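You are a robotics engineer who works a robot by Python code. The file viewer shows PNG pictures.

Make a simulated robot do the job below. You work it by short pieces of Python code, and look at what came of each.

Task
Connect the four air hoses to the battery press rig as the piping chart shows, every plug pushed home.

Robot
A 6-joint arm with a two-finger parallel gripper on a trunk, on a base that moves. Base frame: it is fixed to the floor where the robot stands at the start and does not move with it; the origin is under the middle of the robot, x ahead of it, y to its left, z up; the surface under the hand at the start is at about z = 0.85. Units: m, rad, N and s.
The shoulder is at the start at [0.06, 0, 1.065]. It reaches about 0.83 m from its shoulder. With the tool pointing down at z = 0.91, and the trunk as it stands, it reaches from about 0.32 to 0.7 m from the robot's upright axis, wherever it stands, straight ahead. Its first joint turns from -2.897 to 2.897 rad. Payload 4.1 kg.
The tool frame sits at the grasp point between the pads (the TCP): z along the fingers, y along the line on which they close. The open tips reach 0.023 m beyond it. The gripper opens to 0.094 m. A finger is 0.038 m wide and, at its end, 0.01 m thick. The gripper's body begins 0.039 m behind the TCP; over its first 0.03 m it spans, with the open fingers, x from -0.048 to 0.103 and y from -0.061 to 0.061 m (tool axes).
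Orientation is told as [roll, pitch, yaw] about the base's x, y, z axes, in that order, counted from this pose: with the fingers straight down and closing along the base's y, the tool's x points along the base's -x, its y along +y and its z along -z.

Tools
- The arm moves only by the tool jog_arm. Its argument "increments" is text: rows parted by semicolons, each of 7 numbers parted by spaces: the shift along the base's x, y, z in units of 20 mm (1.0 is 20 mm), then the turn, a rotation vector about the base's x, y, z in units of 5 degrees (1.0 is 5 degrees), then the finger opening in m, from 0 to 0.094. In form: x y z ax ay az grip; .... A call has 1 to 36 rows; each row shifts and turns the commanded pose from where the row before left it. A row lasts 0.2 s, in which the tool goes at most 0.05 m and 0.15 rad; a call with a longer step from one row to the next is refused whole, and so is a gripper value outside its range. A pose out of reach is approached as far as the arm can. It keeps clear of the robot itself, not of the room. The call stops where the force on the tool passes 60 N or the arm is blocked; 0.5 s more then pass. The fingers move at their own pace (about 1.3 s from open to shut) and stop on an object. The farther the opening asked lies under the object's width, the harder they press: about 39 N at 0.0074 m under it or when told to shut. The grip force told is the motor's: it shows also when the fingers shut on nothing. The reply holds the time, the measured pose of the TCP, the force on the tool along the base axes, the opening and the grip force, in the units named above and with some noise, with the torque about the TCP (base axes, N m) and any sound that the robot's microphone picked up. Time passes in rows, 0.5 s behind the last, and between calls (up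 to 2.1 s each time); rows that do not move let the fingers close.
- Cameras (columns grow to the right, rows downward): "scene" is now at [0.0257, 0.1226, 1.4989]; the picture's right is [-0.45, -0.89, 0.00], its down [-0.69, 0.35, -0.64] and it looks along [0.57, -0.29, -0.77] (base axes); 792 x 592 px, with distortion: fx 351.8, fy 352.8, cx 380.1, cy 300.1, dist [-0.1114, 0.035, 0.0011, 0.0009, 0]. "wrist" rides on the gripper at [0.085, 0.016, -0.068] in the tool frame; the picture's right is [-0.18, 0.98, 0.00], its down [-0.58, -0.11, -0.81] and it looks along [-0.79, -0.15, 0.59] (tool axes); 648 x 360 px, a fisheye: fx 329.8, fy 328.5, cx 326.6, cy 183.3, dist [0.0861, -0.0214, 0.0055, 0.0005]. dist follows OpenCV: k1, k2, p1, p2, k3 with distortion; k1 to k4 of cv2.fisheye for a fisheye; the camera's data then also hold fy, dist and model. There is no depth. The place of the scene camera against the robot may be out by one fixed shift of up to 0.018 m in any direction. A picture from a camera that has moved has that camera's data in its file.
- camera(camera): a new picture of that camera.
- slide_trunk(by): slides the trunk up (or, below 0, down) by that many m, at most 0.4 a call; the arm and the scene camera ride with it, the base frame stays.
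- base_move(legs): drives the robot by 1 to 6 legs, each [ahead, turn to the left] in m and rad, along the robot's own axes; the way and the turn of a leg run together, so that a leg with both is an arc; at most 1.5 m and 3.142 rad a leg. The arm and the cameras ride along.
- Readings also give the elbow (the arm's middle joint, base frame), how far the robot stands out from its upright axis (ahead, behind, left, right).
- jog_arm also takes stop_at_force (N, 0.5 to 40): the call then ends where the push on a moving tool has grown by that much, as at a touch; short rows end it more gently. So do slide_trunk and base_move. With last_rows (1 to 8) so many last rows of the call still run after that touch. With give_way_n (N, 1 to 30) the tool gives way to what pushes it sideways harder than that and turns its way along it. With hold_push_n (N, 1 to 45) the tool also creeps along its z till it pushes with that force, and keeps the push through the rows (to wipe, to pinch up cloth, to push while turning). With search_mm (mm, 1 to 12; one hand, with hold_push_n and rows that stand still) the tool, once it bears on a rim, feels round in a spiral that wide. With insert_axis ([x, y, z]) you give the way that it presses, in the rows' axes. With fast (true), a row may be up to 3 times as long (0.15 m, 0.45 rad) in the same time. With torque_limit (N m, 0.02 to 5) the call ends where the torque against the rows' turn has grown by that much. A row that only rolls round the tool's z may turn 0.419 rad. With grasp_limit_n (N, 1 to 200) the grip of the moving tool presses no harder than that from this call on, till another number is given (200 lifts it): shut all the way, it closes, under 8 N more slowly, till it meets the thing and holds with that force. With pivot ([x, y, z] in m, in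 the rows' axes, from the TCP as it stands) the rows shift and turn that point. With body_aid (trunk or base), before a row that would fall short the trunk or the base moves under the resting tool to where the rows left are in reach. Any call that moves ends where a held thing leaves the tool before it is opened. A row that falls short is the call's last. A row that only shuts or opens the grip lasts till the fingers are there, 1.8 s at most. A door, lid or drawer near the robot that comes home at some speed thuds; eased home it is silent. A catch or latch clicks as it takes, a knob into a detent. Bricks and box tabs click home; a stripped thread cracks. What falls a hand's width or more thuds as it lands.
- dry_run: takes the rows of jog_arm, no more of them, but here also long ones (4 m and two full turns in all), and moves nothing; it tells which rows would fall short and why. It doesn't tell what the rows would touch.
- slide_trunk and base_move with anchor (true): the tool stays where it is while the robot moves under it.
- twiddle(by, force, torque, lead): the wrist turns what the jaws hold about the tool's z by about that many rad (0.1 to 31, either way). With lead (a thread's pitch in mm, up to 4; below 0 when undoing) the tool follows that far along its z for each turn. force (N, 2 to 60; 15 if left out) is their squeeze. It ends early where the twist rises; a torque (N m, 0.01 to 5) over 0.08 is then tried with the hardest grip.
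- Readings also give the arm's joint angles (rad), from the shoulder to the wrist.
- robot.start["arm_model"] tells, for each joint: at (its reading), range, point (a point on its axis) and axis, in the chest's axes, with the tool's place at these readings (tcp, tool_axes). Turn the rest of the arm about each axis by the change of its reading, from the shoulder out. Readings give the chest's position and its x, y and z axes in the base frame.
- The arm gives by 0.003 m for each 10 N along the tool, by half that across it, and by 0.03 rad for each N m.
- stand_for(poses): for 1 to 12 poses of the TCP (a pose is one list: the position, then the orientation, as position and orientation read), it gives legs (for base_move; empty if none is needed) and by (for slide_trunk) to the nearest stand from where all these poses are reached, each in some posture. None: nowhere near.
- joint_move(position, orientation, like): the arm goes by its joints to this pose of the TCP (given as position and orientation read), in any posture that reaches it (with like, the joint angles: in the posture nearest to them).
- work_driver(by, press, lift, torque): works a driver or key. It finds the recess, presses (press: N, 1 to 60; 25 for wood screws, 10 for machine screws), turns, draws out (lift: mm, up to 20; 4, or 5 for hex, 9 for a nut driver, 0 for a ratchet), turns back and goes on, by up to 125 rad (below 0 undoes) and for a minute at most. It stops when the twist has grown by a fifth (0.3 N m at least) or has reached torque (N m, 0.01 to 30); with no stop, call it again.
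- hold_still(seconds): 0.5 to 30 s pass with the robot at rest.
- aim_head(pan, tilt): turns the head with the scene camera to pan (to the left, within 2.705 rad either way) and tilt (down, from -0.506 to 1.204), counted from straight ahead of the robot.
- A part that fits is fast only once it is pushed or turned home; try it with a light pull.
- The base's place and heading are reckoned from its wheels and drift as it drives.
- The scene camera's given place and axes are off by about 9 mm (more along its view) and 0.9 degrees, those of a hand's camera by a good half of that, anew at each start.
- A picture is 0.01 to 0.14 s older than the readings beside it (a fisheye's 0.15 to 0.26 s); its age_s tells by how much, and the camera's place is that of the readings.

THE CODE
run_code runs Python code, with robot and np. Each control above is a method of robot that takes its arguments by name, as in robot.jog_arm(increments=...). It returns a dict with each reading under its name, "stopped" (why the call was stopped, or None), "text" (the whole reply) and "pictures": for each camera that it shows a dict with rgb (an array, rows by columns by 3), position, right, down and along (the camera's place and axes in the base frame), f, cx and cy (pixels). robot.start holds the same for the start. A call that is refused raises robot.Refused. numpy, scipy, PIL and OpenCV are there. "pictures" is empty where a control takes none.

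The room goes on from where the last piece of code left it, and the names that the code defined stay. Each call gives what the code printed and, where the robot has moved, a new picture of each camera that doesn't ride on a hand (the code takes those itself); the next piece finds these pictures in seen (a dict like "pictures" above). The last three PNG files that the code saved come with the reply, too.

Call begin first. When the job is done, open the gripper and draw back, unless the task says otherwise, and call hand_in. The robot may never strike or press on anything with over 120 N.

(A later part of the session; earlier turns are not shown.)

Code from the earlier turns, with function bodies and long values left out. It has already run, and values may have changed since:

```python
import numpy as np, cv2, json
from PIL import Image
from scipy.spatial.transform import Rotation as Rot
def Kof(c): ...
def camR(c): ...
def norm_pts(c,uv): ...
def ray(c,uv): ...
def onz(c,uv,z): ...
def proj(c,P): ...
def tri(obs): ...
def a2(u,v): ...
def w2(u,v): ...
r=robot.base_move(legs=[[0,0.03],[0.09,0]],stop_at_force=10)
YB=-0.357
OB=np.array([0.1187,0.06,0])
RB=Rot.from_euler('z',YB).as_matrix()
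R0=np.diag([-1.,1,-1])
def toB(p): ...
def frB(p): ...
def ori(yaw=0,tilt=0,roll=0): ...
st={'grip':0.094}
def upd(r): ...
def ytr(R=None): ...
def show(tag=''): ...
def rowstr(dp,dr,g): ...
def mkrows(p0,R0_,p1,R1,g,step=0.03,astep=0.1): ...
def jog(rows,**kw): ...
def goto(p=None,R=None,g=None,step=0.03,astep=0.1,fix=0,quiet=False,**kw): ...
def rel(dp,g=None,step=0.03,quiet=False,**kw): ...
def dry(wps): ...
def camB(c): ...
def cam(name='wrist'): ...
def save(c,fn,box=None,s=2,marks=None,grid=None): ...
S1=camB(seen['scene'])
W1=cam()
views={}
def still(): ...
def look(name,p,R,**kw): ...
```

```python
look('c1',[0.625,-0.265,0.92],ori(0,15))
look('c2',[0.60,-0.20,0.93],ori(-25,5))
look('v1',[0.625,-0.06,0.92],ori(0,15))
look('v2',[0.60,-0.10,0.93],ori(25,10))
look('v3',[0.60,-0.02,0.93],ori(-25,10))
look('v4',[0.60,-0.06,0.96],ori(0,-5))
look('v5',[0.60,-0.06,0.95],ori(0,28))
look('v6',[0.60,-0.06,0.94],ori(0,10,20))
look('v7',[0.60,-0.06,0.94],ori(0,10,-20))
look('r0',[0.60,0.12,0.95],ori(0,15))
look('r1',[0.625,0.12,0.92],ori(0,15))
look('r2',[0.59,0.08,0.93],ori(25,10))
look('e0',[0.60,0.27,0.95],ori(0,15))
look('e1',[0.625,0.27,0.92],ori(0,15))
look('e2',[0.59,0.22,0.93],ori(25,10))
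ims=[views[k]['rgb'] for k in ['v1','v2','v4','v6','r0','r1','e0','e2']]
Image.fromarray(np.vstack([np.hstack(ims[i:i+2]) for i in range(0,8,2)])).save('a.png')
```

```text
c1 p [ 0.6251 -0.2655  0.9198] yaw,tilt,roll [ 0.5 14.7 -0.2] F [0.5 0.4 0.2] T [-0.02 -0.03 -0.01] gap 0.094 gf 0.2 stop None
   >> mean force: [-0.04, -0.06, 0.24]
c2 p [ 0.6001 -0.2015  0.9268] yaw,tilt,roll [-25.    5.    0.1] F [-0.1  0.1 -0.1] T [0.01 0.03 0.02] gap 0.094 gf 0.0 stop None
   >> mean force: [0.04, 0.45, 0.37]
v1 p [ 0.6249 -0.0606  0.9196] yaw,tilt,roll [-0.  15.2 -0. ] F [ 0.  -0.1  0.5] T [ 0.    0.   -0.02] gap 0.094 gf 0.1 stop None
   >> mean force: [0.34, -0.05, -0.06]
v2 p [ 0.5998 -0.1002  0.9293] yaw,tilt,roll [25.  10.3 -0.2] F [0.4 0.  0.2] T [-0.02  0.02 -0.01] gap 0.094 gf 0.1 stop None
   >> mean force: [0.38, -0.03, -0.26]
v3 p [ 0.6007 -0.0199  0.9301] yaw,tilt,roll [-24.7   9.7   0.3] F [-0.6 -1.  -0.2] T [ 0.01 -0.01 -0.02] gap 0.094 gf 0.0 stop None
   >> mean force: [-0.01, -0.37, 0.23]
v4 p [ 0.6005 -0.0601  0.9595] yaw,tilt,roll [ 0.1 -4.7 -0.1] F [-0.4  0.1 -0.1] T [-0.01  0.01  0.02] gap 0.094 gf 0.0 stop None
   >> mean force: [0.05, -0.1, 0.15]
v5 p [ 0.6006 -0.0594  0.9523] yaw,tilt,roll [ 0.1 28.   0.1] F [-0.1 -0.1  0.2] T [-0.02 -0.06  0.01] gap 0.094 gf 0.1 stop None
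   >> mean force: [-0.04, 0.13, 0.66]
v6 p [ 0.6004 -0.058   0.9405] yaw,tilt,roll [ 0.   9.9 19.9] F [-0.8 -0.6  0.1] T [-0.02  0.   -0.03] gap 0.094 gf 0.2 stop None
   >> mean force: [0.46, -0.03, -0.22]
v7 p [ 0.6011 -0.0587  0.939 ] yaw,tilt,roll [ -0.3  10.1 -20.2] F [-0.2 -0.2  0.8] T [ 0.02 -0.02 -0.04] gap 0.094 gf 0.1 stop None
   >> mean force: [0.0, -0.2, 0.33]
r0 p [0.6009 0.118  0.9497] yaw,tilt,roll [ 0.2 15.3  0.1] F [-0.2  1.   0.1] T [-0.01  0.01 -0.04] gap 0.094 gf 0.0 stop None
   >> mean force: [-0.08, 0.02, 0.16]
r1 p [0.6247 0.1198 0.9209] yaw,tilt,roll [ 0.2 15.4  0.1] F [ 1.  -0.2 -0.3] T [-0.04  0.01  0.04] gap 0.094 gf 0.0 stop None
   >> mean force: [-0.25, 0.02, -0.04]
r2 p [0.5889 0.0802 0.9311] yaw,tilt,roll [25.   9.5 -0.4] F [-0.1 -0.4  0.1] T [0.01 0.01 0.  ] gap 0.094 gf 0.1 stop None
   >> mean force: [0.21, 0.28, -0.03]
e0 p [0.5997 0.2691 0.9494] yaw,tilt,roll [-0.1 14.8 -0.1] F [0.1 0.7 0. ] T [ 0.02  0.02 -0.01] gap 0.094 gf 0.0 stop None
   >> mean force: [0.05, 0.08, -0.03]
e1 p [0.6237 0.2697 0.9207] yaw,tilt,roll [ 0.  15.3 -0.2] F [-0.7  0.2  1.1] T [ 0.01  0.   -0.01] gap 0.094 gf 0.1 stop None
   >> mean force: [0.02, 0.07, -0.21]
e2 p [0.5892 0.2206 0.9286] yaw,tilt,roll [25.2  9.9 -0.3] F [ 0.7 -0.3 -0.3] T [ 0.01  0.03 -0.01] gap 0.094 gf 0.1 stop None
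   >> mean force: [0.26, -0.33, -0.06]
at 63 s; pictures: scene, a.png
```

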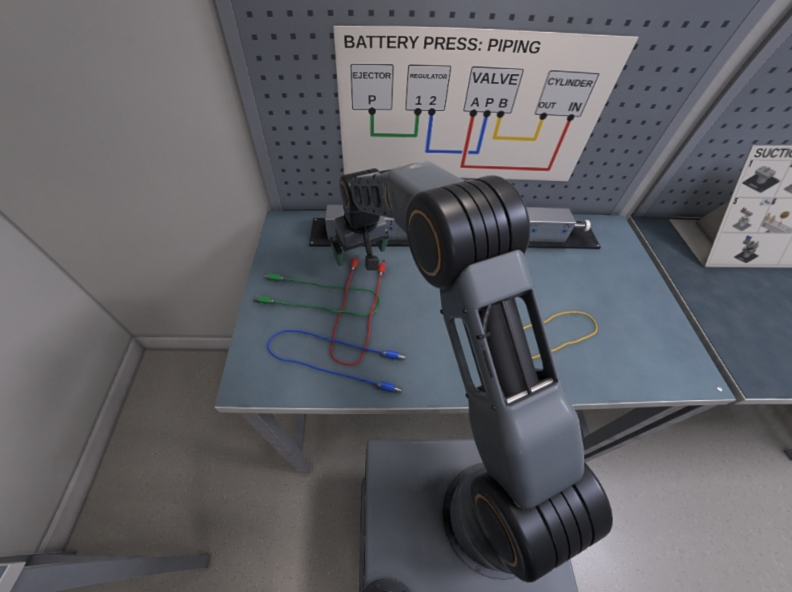

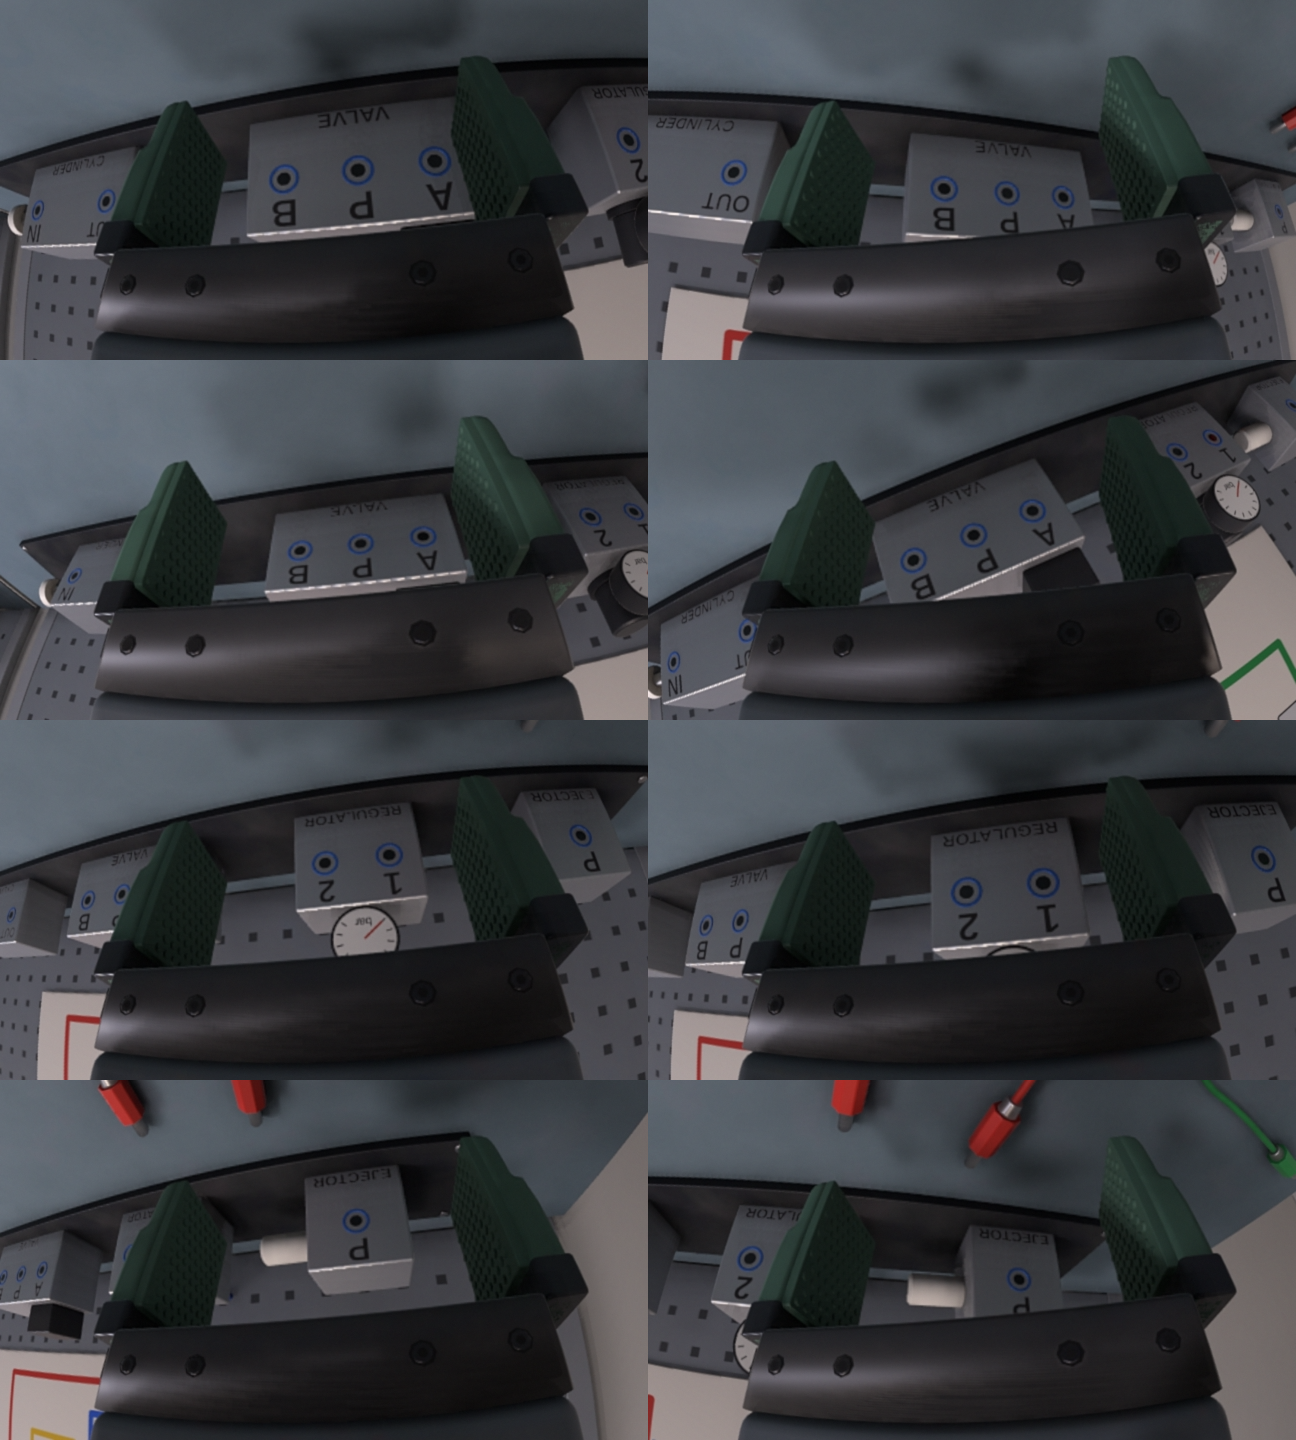

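```python
from scipy.optimize import least_squares
from scipy import ndimage as ndi
ports={'E':[0.678,0.2727,.888],'1':[0.68,0.138,.888],'2':[0.68,0.101,.888],'A':[.68,-.0215,.888],'P':[.68,-.0595,.888],'B':[.68,-.0953,.888],'OUT':[.68,-.221,.888],'IN':[.68,-.307,.888]}
def rings(c):
    im=cv2.GaussianBlur(c['rgb'].astype(np.float32),(0,0),0.7)
    b=(im[...,2]-im[...,0])/(im.sum(2)/3+10)
    m=b>0.5
    lab,n=ndi.label(m,np.ones((3,3))); out=[]
    for i,sl in enumerate(ndi.find_objects(lab)):
        mm=lab==i+1; A=mm.sum()
        if A<40 or A>2500: continue
        f=ndi.binary_fill_holes(mm)
        if f.sum()<A*1.25: continue
        if sl[1].start<2 or sl[1].stop>646 or sl[0].start<2: continue
        # dark hole centroid + ring centroid
        ys,xs=np.nonzero(f); cx,cy=xs.mean(),ys.mean()
        g=im.mean(2); inner=ndi.binary_erosion(f&~mm,iterations=1)
        out.append((cx,cy,np.sqrt(f.sum()/np.pi)))
    return out
for k in ['v0','c0','v1']: print(k,np.round(rings(views[k]),1), proj(views[k],[ports[n] for n in ('A','P','B','OUT','IN')]).round(0).tolist())
# nominal mount
Ms=[]
for k,c in views.items():
    Ms.append(np.r_[c['R'].T@(c['position']-c['p']),Rot.from_matrix(c['R'].T@camR(c)).as_rotvec()])
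Ms=np.array(Ms);print(Ms.mean(0),Ms.std(0))
```

```text
v0 [[633.  113.7   9.3]
 [589.1 117.2  10.4]
 [418.2 134.1  12.8]
 [354.5 141.9  12.6]
 [292.6 150.2  12.1]] [[404.0, 124.0], [344.0, 131.0], [289.0, 139.0], [134.0, 164.0], [65.0, 177.0]]
c0 [[595.1 115.5  10.4]
 [413.6 133.8  12.8]
 [282.  151.   12.1]] [[664.0, 101.0], [629.0, 103.0], [590.0, 105.0], [414.0, 121.0], [280.0, 139.0]]
v1 [[628.  139.9  11.7]
 [434.3 161.1  15.6]
 [357.5 169.9  15.6]
 [283.5 178.7  14.7]
 [105.9 200.9   9.8]] [[416.0, 146.0], [344.0, 154.0], [279.0, 162.0], [106.0, 186.0], [36.0, 197.0]]
[ 0.0859  0.0163 -0.0683 -0.6776 -0.8166  1.6114] [0.0006 0.0007 0.001  0.0015 0.0014 0.0015]
at 63 s; pictures: none, as the robot has not moved
```

```python
names=list(ports)
P0=np.array([ports[n] for n in names]); P0[:,2]=0.894;P0[3:6,1]+=0.004
obs=[]
for k,c in views.items():
    pr=proj(c,P0)
    for u,v,rr in rings(c):
        d=np.linalg.norm(pr-[u,v],axis=1); i=d.argmin()
        if d[i]<24: obs.append((k,i,u,v))
        else: print('unmatched',k,u,v,d[i])
print(len(obs))
Mn=Ms.mean(0)
def corr(c,x,mode=0):
    c=dict(c)
    if mode==0: Rc=camR(c); pc=c['position']
    else: Rc=c['R']@Rot.from_rotvec(Mn[3:]).as_matrix(); pc=c['p']+c['R']@Mn[:3]
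    c['position']=pc+Rc@x[:3]; R2=Rc@Rot.from_rotvec(x[3:6]).as_matrix()
    c['right'],c['down'],c['along']=R2.T
    return c
def res(x,mode):
    P=x[6:].reshape(-1,3); cs={k:corr(c,x,mode) for k,c in views.items()}
    return np.r_[np.concatenate([proj(cs[k],P[i])[0]-[u,v] for k,i,u,v in obs]),x[:3]/0.005*0.5,x[3:6]/0.01*0.5]
for mode in (1,0):
    s=least_squares(res,np.r_[np.zeros(6),P0.ravel()],args=(mode,),loss='soft_l1',x_scale=0.001)
    e=s.fun[:-6].reshape(-1,2); print(mode,'rms',e.std(0),'max',abs(e).max(),s.x[:6])
    cov=np.linalg.inv(s.jac.T@s.jac)*e.var(); print('sd',np.sqrt(np.diag(cov))[:12])
    for n,q in zip(names,s.x[6:].reshape(-1,3)): print(n,q)
for o,ee in zip(obs,e): print(o[0],names[o[1]],ee.round(1),end='; ')
```

```text
52
1 rms [0.8484 0.74  ] max 3.061549000001264 [-0.0009  0.0039  0.0019 -0.0078  0.0102  0.0056]
sd [0.0007 0.0011 0.0005 0.0039 0.0029 0.0012 0.0009 0.0007 0.0009 0.0011 0.0007 0.001 ]
E [0.6809 0.2763 0.9008]
1 [0.6816 0.1465 0.9012]
2 [0.6832 0.1069 0.9005]
A [ 0.6854 -0.0134  0.9003]
P [ 0.6862 -0.0535  0.8998]
B [ 0.6852 -0.0932  0.9004]
OUT [ 0.6868 -0.2215  0.8995]
IN [ 0.6826 -0.3041  0.9014]
0 rms [0.7115 0.9903] max 2.8633181913938017 [-0.001   0.002   0.0041 -0.0105  0.0054  0.0029]
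sd [0.0008 0.0011 0.0005 0.0041 0.0029 0.0012 0.0009 0.0007 0.0009 0.0011 0.0008 0.0009]
E [0.6823 0.2747 0.8979]
1 [0.6853 0.1456 0.8975]
2 [0.6857 0.1056 0.8978]
A [ 0.6856 -0.0145  0.8982]
P [ 0.6858 -0.0545  0.8982]
B [ 0.6863 -0.0944  0.8982]
OUT [ 0.6884 -0.2225  0.8977]
IN [ 0.6942 -0.3088  0.8953]
v0 1 [-0.2 -0.5]; v0 2 [ 0.1 -0.3]; v0 A [ 0.4 -0.5]; v0 P [-0.  -0.5]; v0 B [-0.2 -0.4]; c0 B [0.3 0.1]; c0 OUT [0.9 0. ]; c0 IN [0.9 0.3]; c1 B [ 0.6 -0.3]; c1 OUT [-0.4 -0. ]; c1 IN [-0.7 -0.2]; c2 B [-1.5  0.1]; c2 OUT [0.2 0.1]; v1 2 [-2.  -2.3]; v1 A [-0.8 -2.9]; v1 P [-0.8 -2.8]; v1 B [-0.6 -2.6]; v1 OUT [ 0.3 -2.1]; v2 OUT [-1.2  0.6]; v2 B [-0.6  0.8]; v2 P [-0.3  0.7]; v2 A [-0.2  0.7]; v3 A [-0.1  0.3]; v3 P [-0.4  0.4]; v3 B [-0.5  0.4]; v4 A [-0.2 -0.1]; v4 P [-0.2 -0.1]; v4 B [0. 0.]; v5 2 [0.6 1. ]; v5 1 [0.2 0.5]; v5 A [1.6 0.5]; v5 P [1.4 0.4]; v5 B [1.3 0.3]; v6 A [-0.   0.3]; v6 P [0.3 0.2]; v6 B [0.5 0.2]; v7 B [0.4 0.3]; v7 P [0.3 0.1]; r0 E [-0.2 -1.7]; r0 1 [-0.5 -1.5]; r0 2 [-0.3 -1.3]; r1 E [0.3 1.1]; r1 1 [1.  1.2]; r1 2 [1.6 1.5]; r2 B [0.5 0.1]; r2 P [0.3 0.2]; r2 2 [0.1 0.4]; r2 1 [-0.6 -0.1]; e0 E [-0.2 -0.3]; e1 E [0.6 0.9]; e2 2 [-0.7 -0.1]; e2 E [-0.4 -0.8];
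at 63 s; pictures: none, as the robot has not moved
```

```python
cs=[cam() for i in range(5)]
for c in cs: print(c['position'],c['along'],np.round(rings(c),2).tolist())
ps=[]
for i in range(4):
    still(); print(st['p'],ytr().round(2),st['r']['joint angles'])
look('pr',[0.575,0.20,0.93],ori(0,10))
save(views['pr'],'a.png',s=2,grid=50)
look('cr',[0.50,0.22,0.99],ori(0,-15))
save(views['cr'],'b.png',s=2,grid=50)
```

```text
[0.496  0.1945 0.9809] [ 0.8635  0.238  -0.4446] [[101.68, 178.16, 12.53], [370.39, 199.16, 11.75]]
[0.496  0.1945 0.9809] [ 0.8635  0.238  -0.4446] [[101.73, 178.18, 12.54], [370.43, 199.21, 11.78]]
[0.496  0.1945 0.9809] [ 0.8635  0.238  -0.4446] [[101.67, 178.14, 12.51], [370.37, 199.15, 11.74]]
[0.496  0.1945 0.9809] [ 0.8635  0.238  -0.4446] [[101.71, 178.15, 12.51], [370.44, 199.16, 11.73]]
[0.496  0.1945 0.9809] [ 0.8635  0.238  -0.4446] [[101.72, 178.2, 12.53], [370.38, 199.13, 11.74]]
[0.5892 0.2207 0.9287] [25.15 10.03 -0.29] [-0.391, 0.78, 0.0, 1.382, 0.005, 0.806, -0.051]
[0.5892 0.2207 0.9287] [25.15 10.03 -0.29] [-0.391, 0.78, 0.0, 1.382, 0.005, 0.806, -0.051]
[0.5892 0.2207 0.9287] [25.15 10.03 -0.29] [-0.391, 0.78, 0.0, 1.382, 0.005, 0.806, -0.051]
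[0.5892 0.2207 0.9287] [25.15 10.03 -0.29] [-0.391, 0.78, 0.0, 1.382, 0.005, 0.806, -0.051]
pr p [0.575  0.2007 0.9292] yaw,tilt,roll [ 0.  10.1 -0.2] F [ 1.1 -0.2  0.2] T [-0.03  0.03  0.01] gap 0.094 gf 0.1 stop None
   >> mean force: [0.17, 0.14, -0.03]
cr p [0.5021 0.2197 0.9905] yaw,tilt,roll [  0.1 -15.4   0.2] F [-0.5 -1.  -0.4] T [ 0.01  0.01 -0.03] gap 0.094 gf 0.1 stop None
   >> mean force: [0.19, 0.11, 0.33]
at 70 s; pictures: scene, a.png, b.png
```

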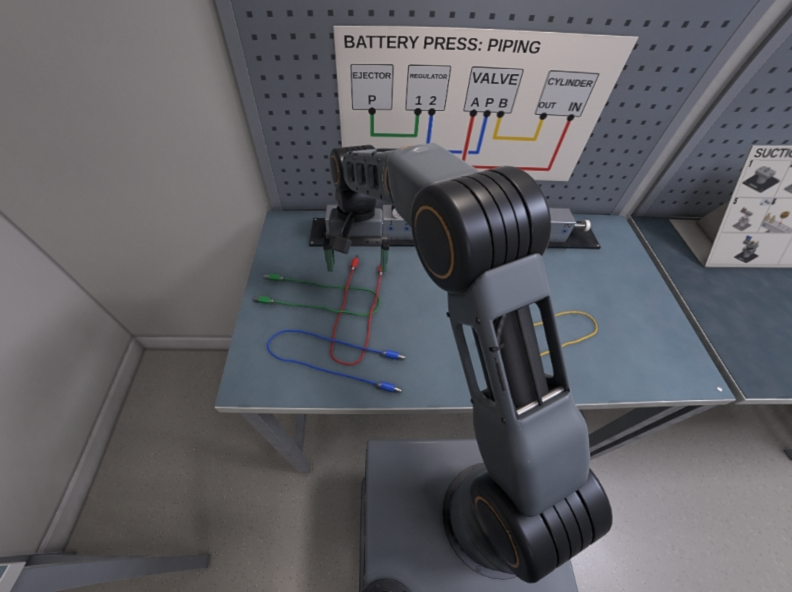

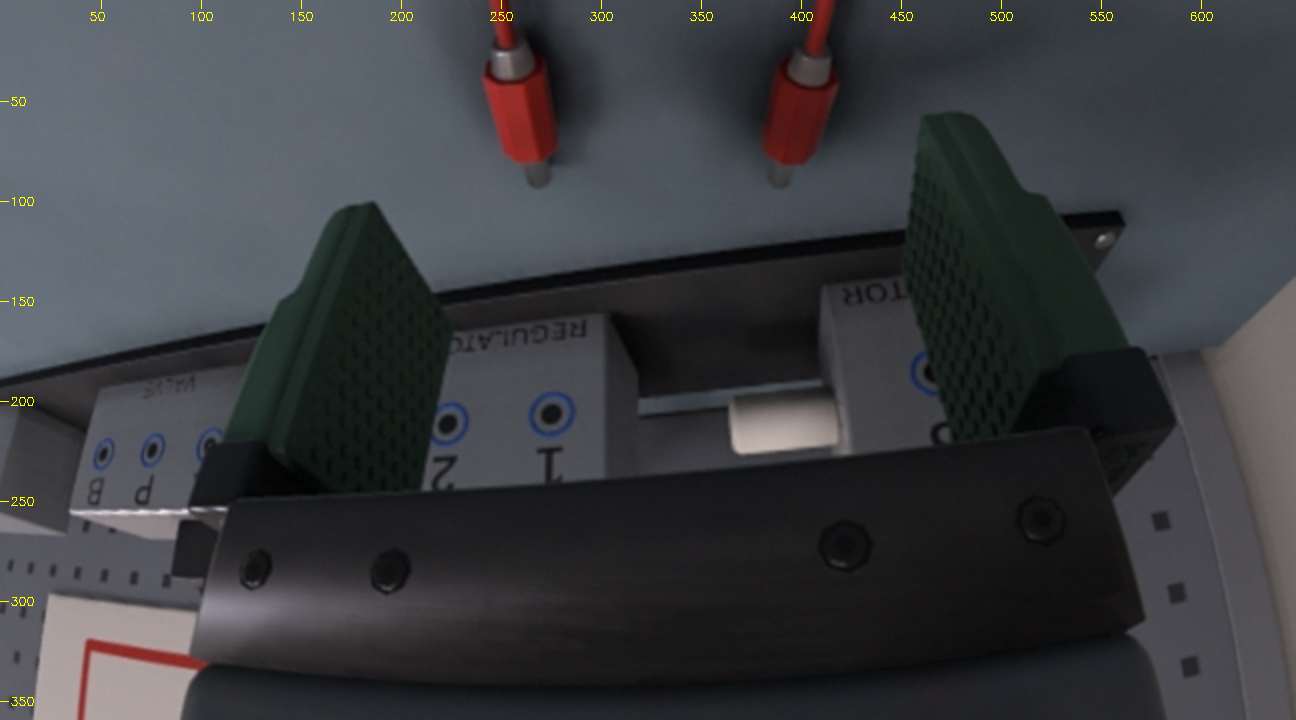

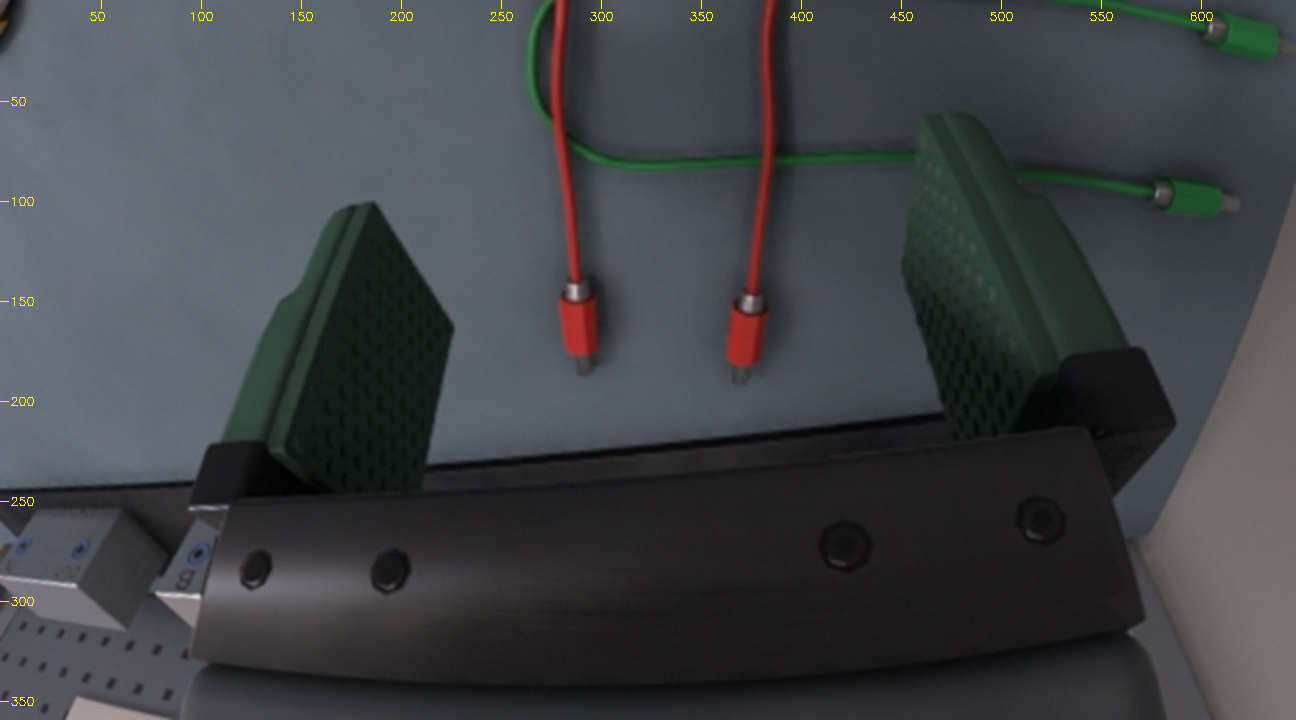

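```python
def avgcam(c,x):
    a=corr(c,np.zeros(6),0); b=corr(c,np.zeros(6),1)
    c=dict(c); c['position']=(a['position']+b['position'])/2
    R=Rot.from_matrix([camR(a),camR(b)]).mean().as_matrix(); c['right'],c['down'],c['along']=R.T
    return corr(c,x,0)
def portsof(x):
    return np.array([[x[6]+x[7]*y,y,x[8]] for y in x[9:17]])
def res2(x,f):
    P=portsof(x); cs={k:f(c,x) for k,c in views.items()}
    return np.r_[np.concatenate([proj(cs[k],P[i])[0]-[u,v] for k,i,u,v in obs]),x[:3]/0.004*1,x[3:6]/0.008*1]
for f in (lambda c,x:corr(c,x,0),lambda c,x:corr(c,x,1),avgcam):
    s=least_squares(res2,np.r_[np.zeros(6),0.686,0,0.899,P0[:,1]],args=(f,),loss='soft_l1',x_scale=0.001)
    e=s.fun[:-6].reshape(-1,2); print('rms',e.std(0),s.x)
XC=s.x[:6].copy(); PORT=dict(zip(names,portsof(s.x))); print(PORT)
def cc(c): return avgcam(c,XC)
# tool-frame camera
Rn=Rot.from_rotvec(Mn[3:]).as_matrix()
TC=dict(views['pr']); TC['position']=Mn[:3]+Rn@XC[:3]; TC['right'],TC['down'],TC['along']=(Rn@Rot.from_rotvec(XC[3:]).as_matrix()).T
print(TC['position'])
def onplane(c,uv,ax,val):
    o,d=ray(c,uv); return o+d*(val-o[ax])/d[ax]
for uv in [(186,101),(226,163),(136,222),(210,244)]: print(uv,onplane(TC,uv,1,-0.047))
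for uv in [(460,58),(451,132),(520,186),(475,218)]: print(uv,onplane(TC,uv,1,0.047))
A_,B_=cc(views['pr']),cc(views['cr'])
for n,a,b in [('r2 tip',(269,88),(291.5,183)),('r1 tip',(389,88),(369.5,187.5)),('r2 rear',(253,24),(287,141)),('r1 rear',(407,27),(375.5,146))]:
    print(n,tri([(A_,a),(B_,b)]))
save(views['pr'],'a.png',box=(220,0,440,110),s=7,grid=10)
save(views['cr'],'b.png',box=(260,120,400,200),s=10,grid=10)
```

```text
rms [0.7731 1.0554] [-0.001   0.0026  0.0039 -0.0081  0.0054  0.0028  0.6856 -0.0102  0.8982  0.2749  0.1452  0.1055 -0.0144 -0.0545 -0.0944 -0.2223 -0.3069]
rms [0.9142 0.8618] [-0.0001  0.0043  0.0023 -0.0048  0.0048  0.0046  0.6847 -0.0075  0.8999  0.2763  0.1466  0.1065 -0.0138 -0.0536 -0.0936 -0.2216 -0.3055]
rms [0.5434 0.5224] [-0.0003  0.0035  0.0031 -0.0072  0.0048  0.0036  0.6853 -0.0089  0.8993  0.2757  0.146   0.1061 -0.0141 -0.054  -0.094  -0.2218 -0.3061]
{'E': array([0.6828, 0.2757, 0.8993]), '1': array([0.684 , 0.146 , 0.8993]), '2': array([0.6844, 0.1061, 0.8993]), 'A': array([ 0.6854, -0.0141,  0.8993]), 'P': array([ 0.6858, -0.054 ,  0.8993]), 'B': array([ 0.6861, -0.094 ,  0.8993]), 'OUT': array([ 0.6873, -0.2218,  0.8993]), 'IN': array([ 0.688 , -0.3061,  0.8993])}
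[ 0.0814  0.0151 -0.0693]
(186, 101) [ 0.0194 -0.047   0.0196]
(226, 163) [-0.0169 -0.047   0.0198]
(136, 222) [ 0.0214 -0.047  -0.0309]
(210, 244) [-0.0175 -0.047  -0.0186]
(460, 58) [0.0201 0.047  0.0186]
(451, 132) [-0.0136  0.047   0.0183]
(520, 186) [ 0.0211  0.047  -0.0316]
(475, 218) [-0.0161  0.047  -0.0187]
r2 tip (array([0.6098, 0.1647, 0.8596]), [array([-0.5, -0. ]), array([0.3, 0. ])])
r1 tip (array([0.6256, 0.2299, 0.8583]), [array([ 0.2, -0.1]), array([-0.1,  0.1])])
r2 rear (array([0.5714, 0.1692, 0.8534]), [array([0.1, 0. ]), array([-0.1, -0. ])])
r1 rear (array([0.5818, 0.2389, 0.8611]), [array([-0.2,  0.3]), array([ 0.1, -0.1])])
at 70 s; pictures: a.png, b.png
```

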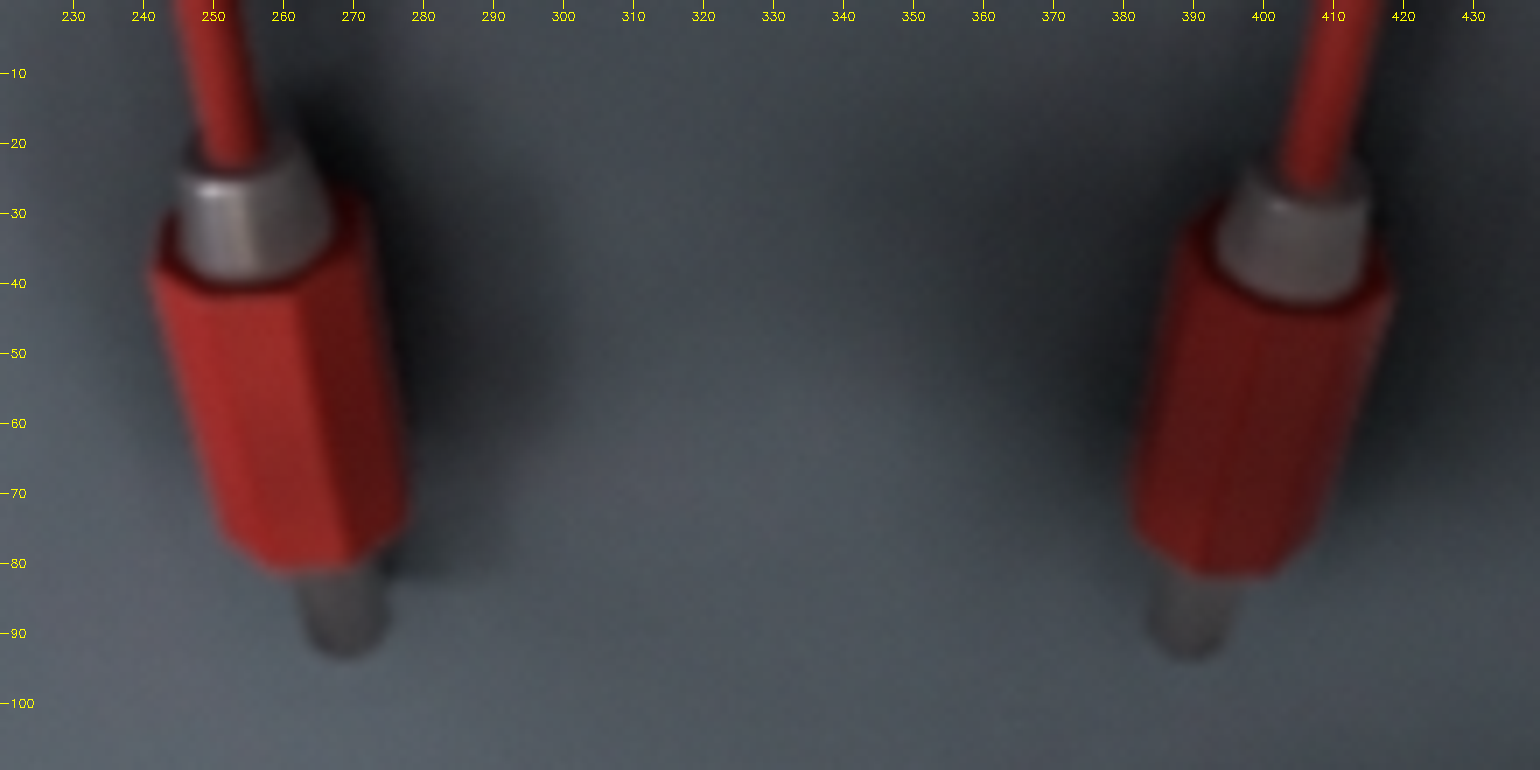

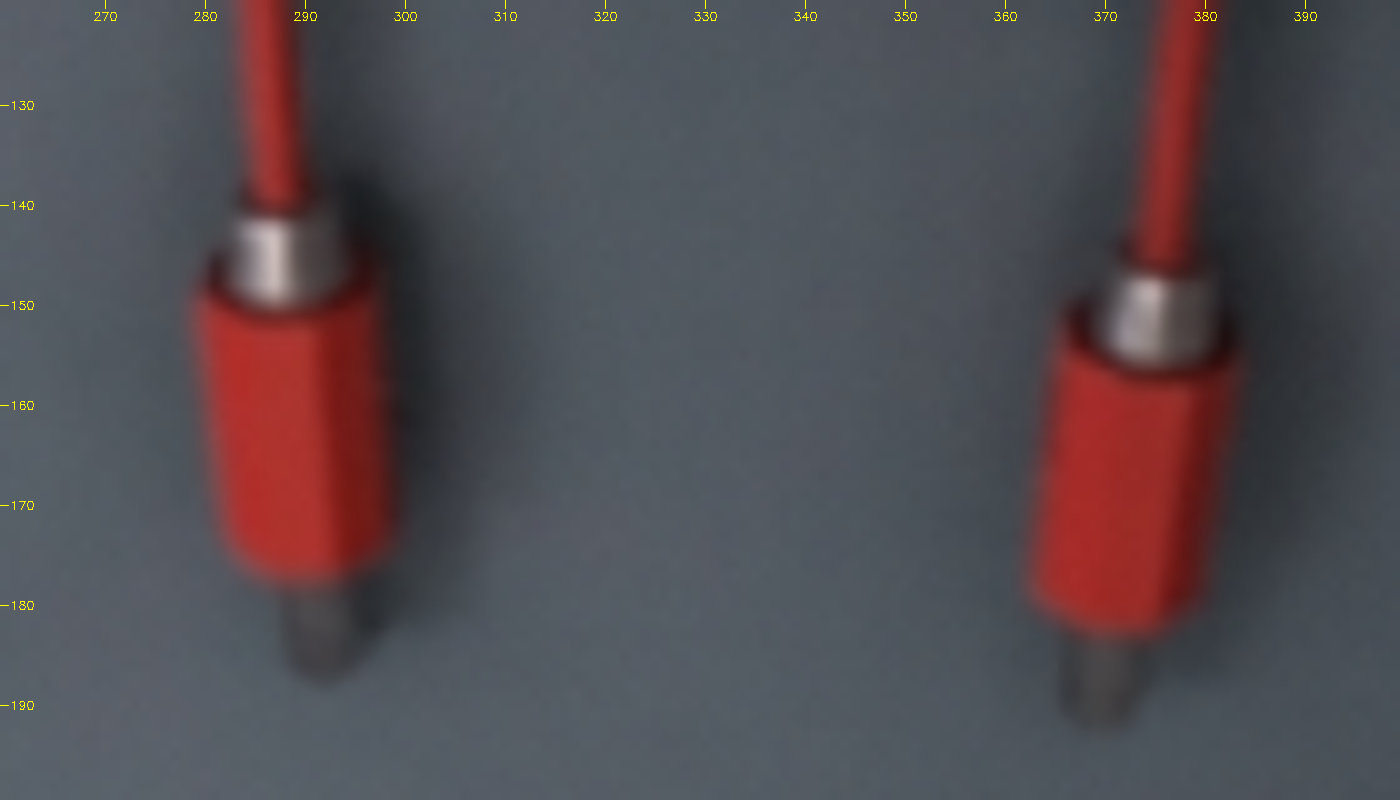

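```python
look('h1',[0.58,0.16,1.02],ori(0,15))
look('h2',[0.60,0.02,1.03],ori(35,5))
look('h3',[0.60,0.10,1.03],ori(-35,5))
save(views['h1'],'a.png',box=(150,60,500,260),s=4,grid=20)
save(views['h2'],'b.png',box=(150,60,500,260),s=4,grid=20)
save(views['h3'],'c.png',box=(150,60,500,260),s=4,grid=20)
```

```text
h1 p [0.5787 0.1609 1.0183] yaw,tilt,roll [-0.2 14.7 -0.2] F [0.4 0.6 0.6] T [-0.03  0.01  0.  ] gap 0.094 gf 0.0 stop None
   >> mean force: [-0.09, 0.07, -0.04]
h2 p [0.6004 0.0204 1.0281] yaw,tilt,roll [35.2  5.2  0.1] F [0.8 0.9 0.7] T [ 0.02  0.04 -0.02] gap 0.094 gf 0.0 stop None
   >> mean force: [0.22, 0.29, 0.0]
h3 p [0.5999 0.0997 1.0287] yaw,tilt,roll [-35.1   5.4   0.2] F [-0.2 -0.2  0.4] T [0.   0.   0.04] gap 0.094 gf 0.0 stop None
   >> mean force: [-0.35, 0.04, 0.17]
at 80 s; pictures: scene, a.png, b.png, c.png
```

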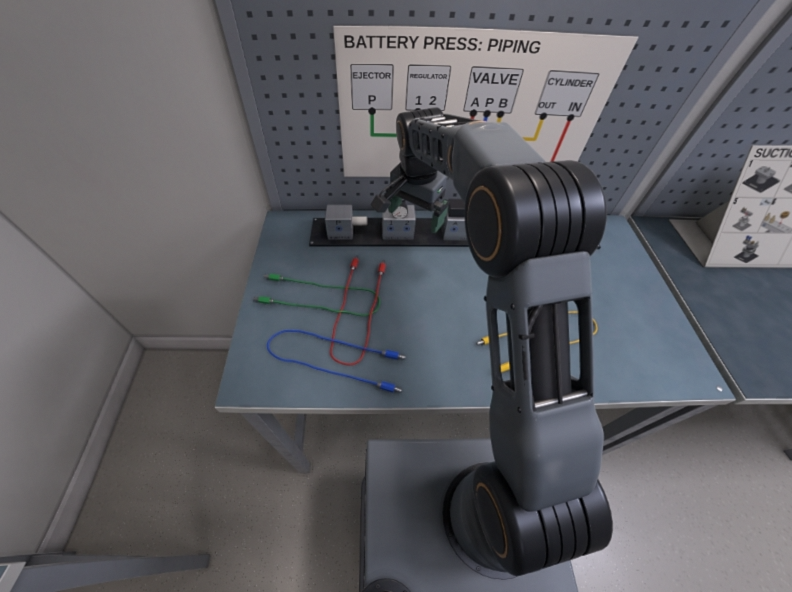

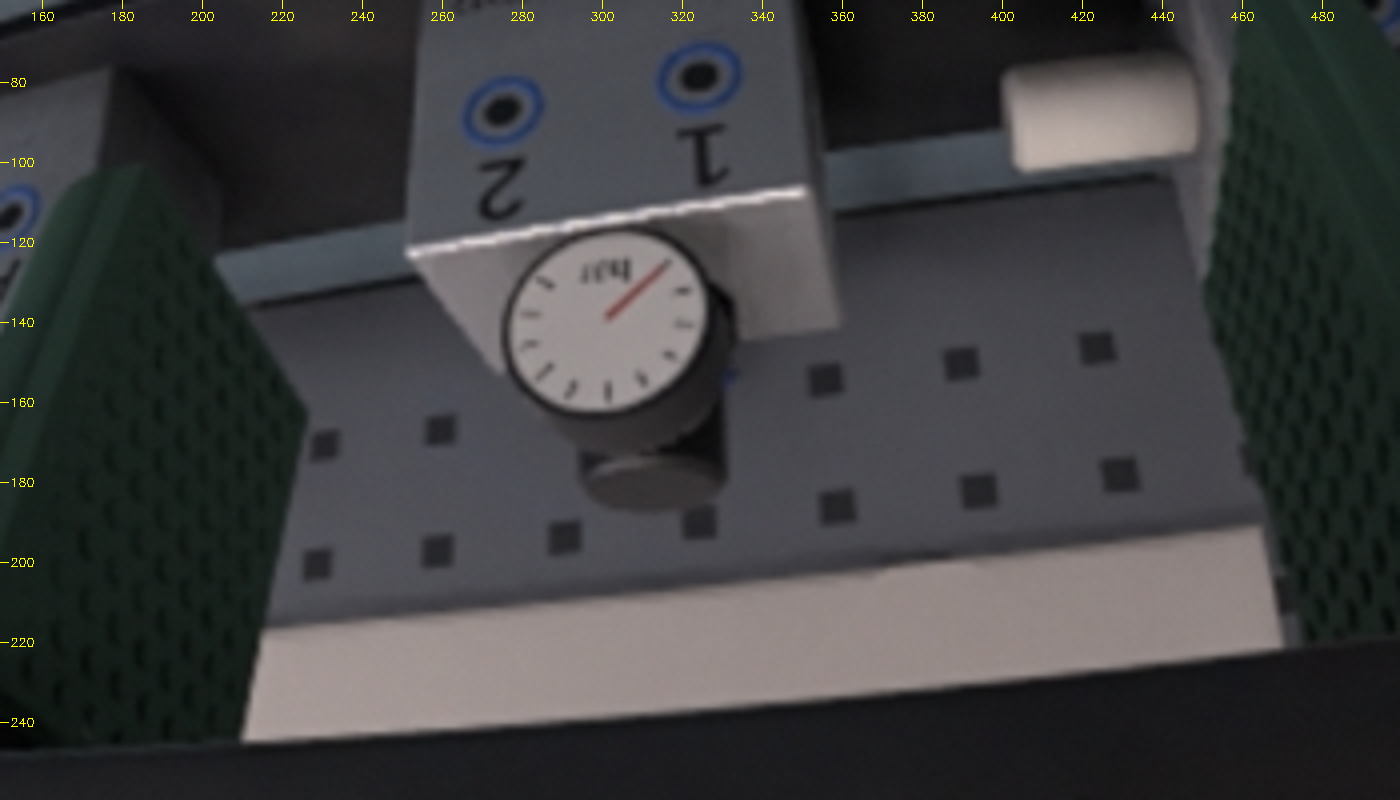

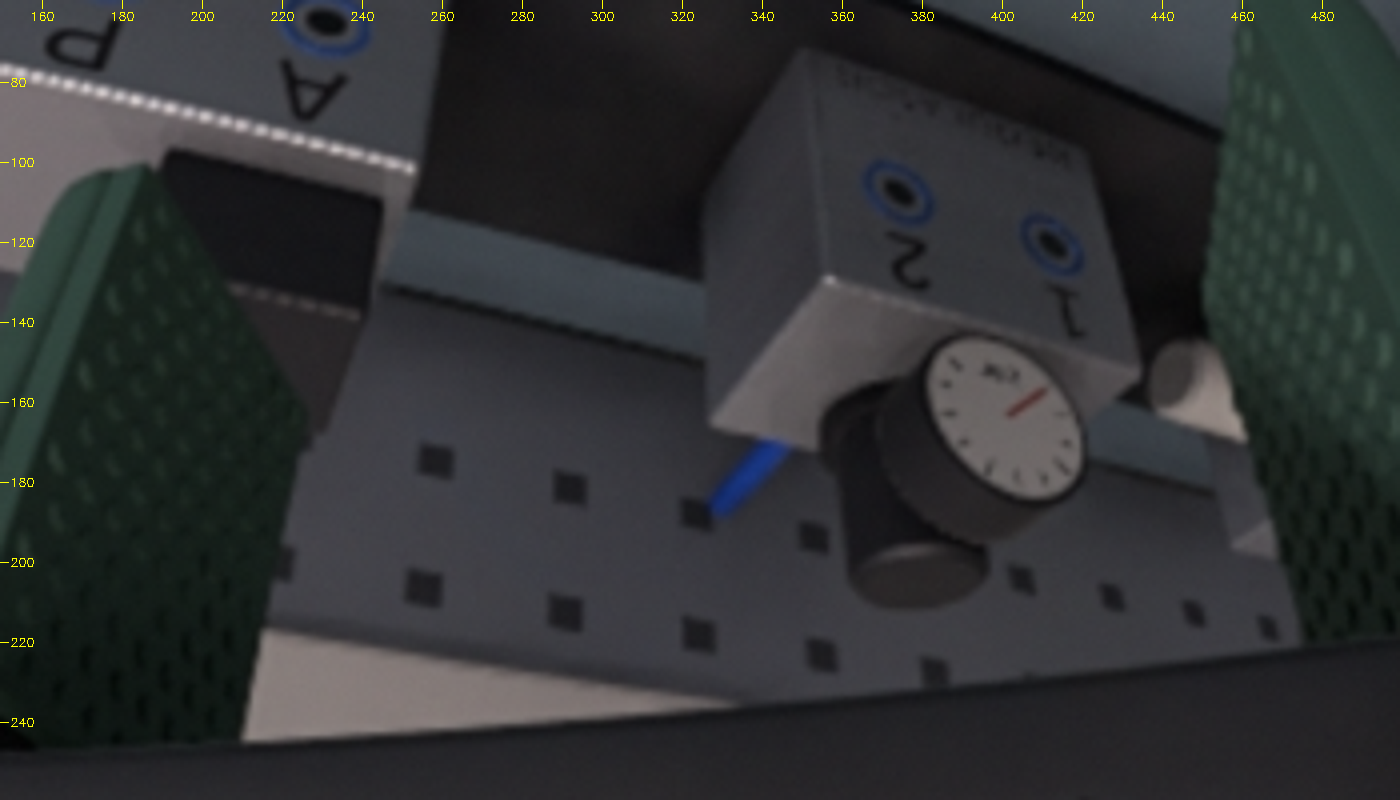

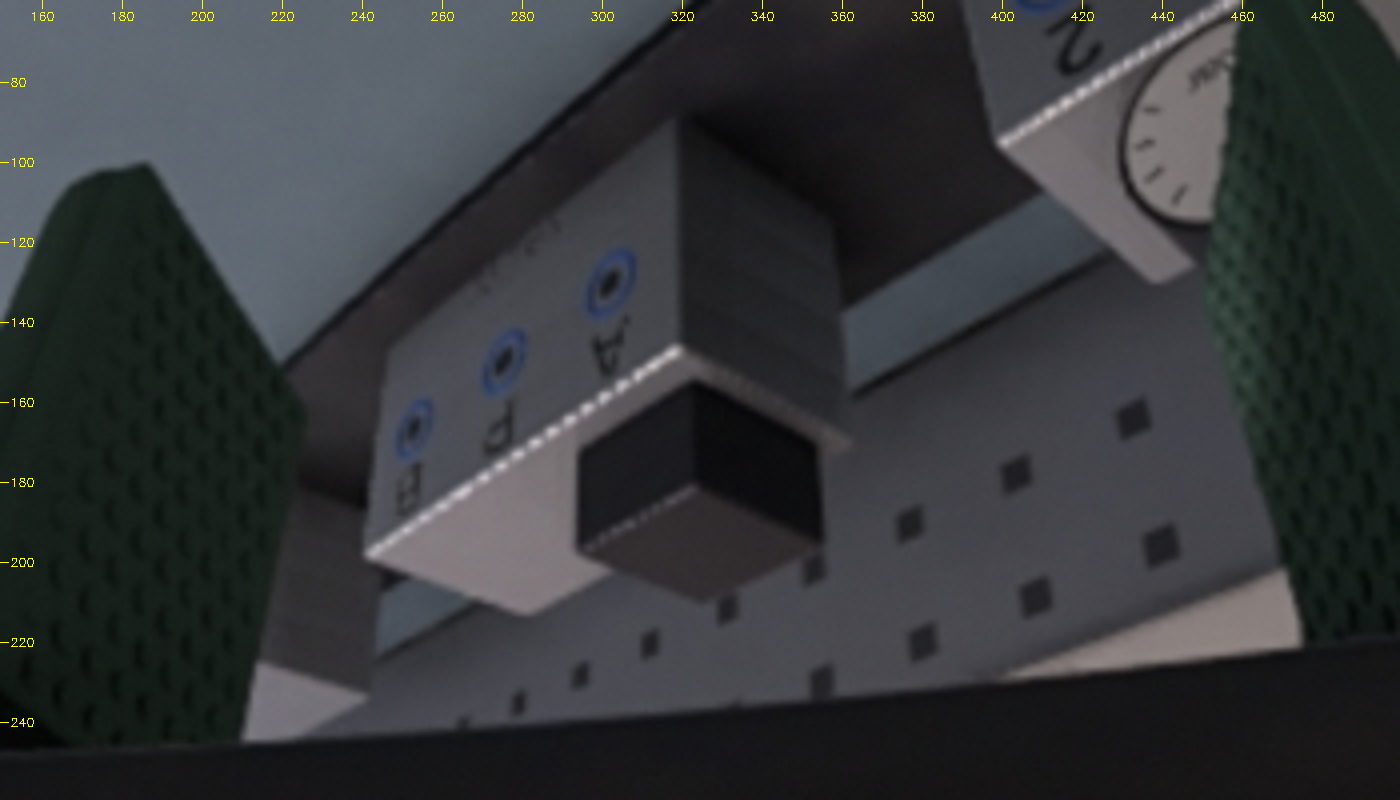

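```python
def z4(u,v,x0=150,y0=60,s=4): return (x0+(u+.5)/s-.5,y0+(v+.5)/s-.5)
H1,H2,H3=[cc(views[k]) for k in('h1','h2','h3')]
print('gauge centre',tri([(H1,z4(606,319)),(H2,z4(1006,416))]))
g=tri([(H1,z4(606,319)),(H2,z4(1006,416))])[0]
print('gauge top',onplane(H1,z4(598,418),0,g[0]),'side',onplane(H1,z4(502,335),0,g[0]))
print('reg corner',tri([(H1,z4(409,254)),(H2,z4(830,280)),(H3,z4(1000,145))]))
print('sol top corner',tri([(H2,z4(362,318)),(H3,z4(695,485))]))
print('sol bottom corner',tri([(H2,z4(384,203)),(H3,z4(697,382))]))
q=tri([(H2,z4(362,318)),(H3,z4(695,485))])[0]
print('sol other',onplane(H3,z4(580,552),2,q[2]),onplane(H3,z4(822,545),2,q[2]))
print('valve corner',tri([(H2,z4(415,170)),(H3,z4(680,347))]))
print('knob top',tri([(H1,z4(652,483)),(H2,z4(920,576))]))
print('valve bottom',onplane(H3,z4(678,117),0,0.685))
# plug silhouette fit
def cmask(c,col):
    im=cv2.GaussianBlur(c['rgb'].astype(np.float32),(0,0),0.6); r,g,b=im[...,0],im[...,1],im[...,2]; s=r+g+b+15
    return {'r':(r-np.maximum(g,b))/s,'g':(g-np.maximum(r,b))/s*1.5,'b':(b-np.maximum(r,g))/s,'y':(np.minimum(r,g)-b)/s*1.2}[col]
def plugverts(cen,R,W,L):
    a=np.radians(22.5+45*np.arange(8)); rr=W/2/np.cos(np.pi/8)
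    V=np.array([[sx*L/2,rr*np.cos(t),rr*np.sin(t)] for sx in(-1,1) for t in a])
    return cen+V@R.T
def drawplug(c,cen,R,W,L,fn,s=8,nose=0.013,pad=25):
    uv=proj(c,plugverts(cen,R,W,L)); ax=proj(c,[cen+R[:,0]*(L/2+nose),cen-R[:,0]*(L/2+0.008)])
    al=np.vstack([uv,ax]); x0,y0=np.maximum(al.min(0)-pad,0).astype(int); x1,y1=np.minimum(al.max(0)+pad,[648,360]).astype(int)
    o=cv2.resize(c['rgb'][y0:y1,x0:x1],None,fx=s,fy=s,interpolation=cv2.INTER_CUBIC)
    o=np.clip(255*(o/255.)**0.7,0,255).astype(np.uint8)
    f=lambda q:tuple(np.round((q-[x0,y0]+.5)*s-.5).astype(int).tolist())
    for i in range(8):
        j=(i+1)%8
        for a,b in((i,j),(i+8,j+8)): cv2.line(o,f(uv[a]),f(uv[b]),(255,255,255),1)
    cv2.line(o,f(ax[0]),f(ax[1]),(255,0,255),1)
    if fn: Image.fromarray(o).save(fn)
    return o
def hstack(ims,fn):
    h=max(i.shape[0] for i in ims)
    Image.fromarray(np.hstack([np.pad(i,((0,h-i.shape[0]),(0,4),(0,0))) for i in ims])).save(fn)
Rz=lambda d:Rot.from_euler('z',d,degrees=True).as_matrix()
hstack([drawplug(cc(views[k]),np.array([0.6005,0.2355,0.8575]),Rz(-12),0.014,0.026,None,s=6) for k in('pr','cr','e2')],'a.png')
```

```text
gauge centre (array([0.6868, 0.1262, 0.9478]), [array([-0.1, -0.2]), array([-0. ,  0.2])])
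gauge top [0.6868 0.1244 0.9675] side [0.6868 0.1065 0.9482]
reg corner (array([0.6859, 0.0875, 0.9279]), [array([0.1, 0.2]), array([-0.4,  0.9]), array([-0.6, -1.2])])
sol top corner (array([0.6943, 0.0032, 0.956 ]), [array([-0.1,  0.2]), array([-0.1, -0.2])])
sol bottom corner (array([0.6948, 0.0037, 0.9303]), [array([-0.3,  0.9]), array([-0.4, -0.7])])
sol other [ 0.6956 -0.0339  0.956 ] [0.7325 0.0033 0.956 ]
valve corner (array([0.687 , 0.0072, 0.9275]), [array([-0.1,  0.3]), array([-0.1, -0.2])])
knob top (array([0.7219, 0.1263, 0.9663]), [array([-0.1, -0.3]), array([0. , 0.3])])
valve bottom [0.685  0.0099 0.8631]
at 80 s; pictures: a.png
```

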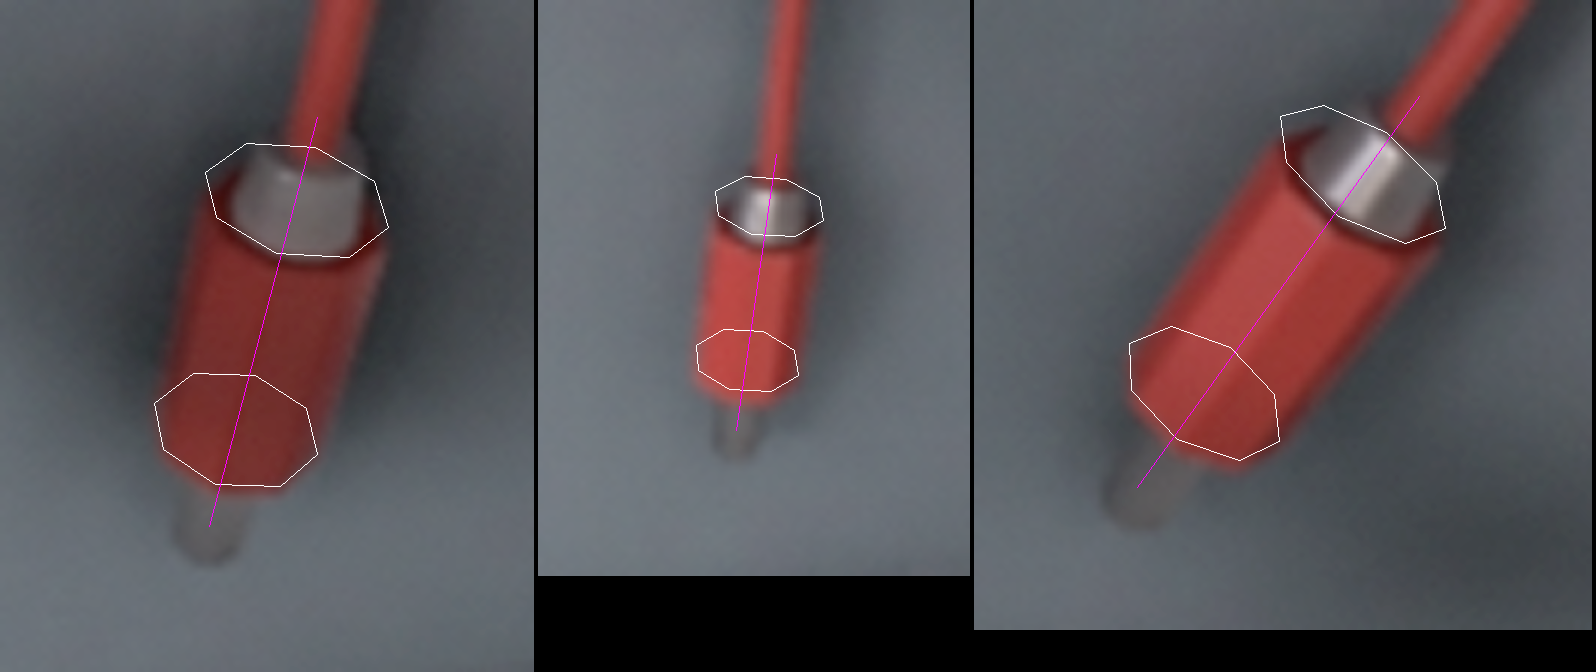

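```python
print(camB(seen['scene'])['position'])
for R in (ori(90,0,0),ori(90,0,-30),ori(90,0,30)):
    print(R[:,1],R[:,2],dry([([0.5,0.1,1.15],ori(0,0)),([0.36,0.15,1.22],R)]))
```

```text
[0.0283 0.1664 1.4923]
[-1.  0.  0.] [ 0.  0. -1.] every row is in reach
[-0.866  0.    -0.5  ] [ 0.5   -0.    -0.866] every row is in reach
[-0.866  0.     0.5  ] [-0.5    0.    -0.866] every row is in reach
at 80 s; pictures: scene
```

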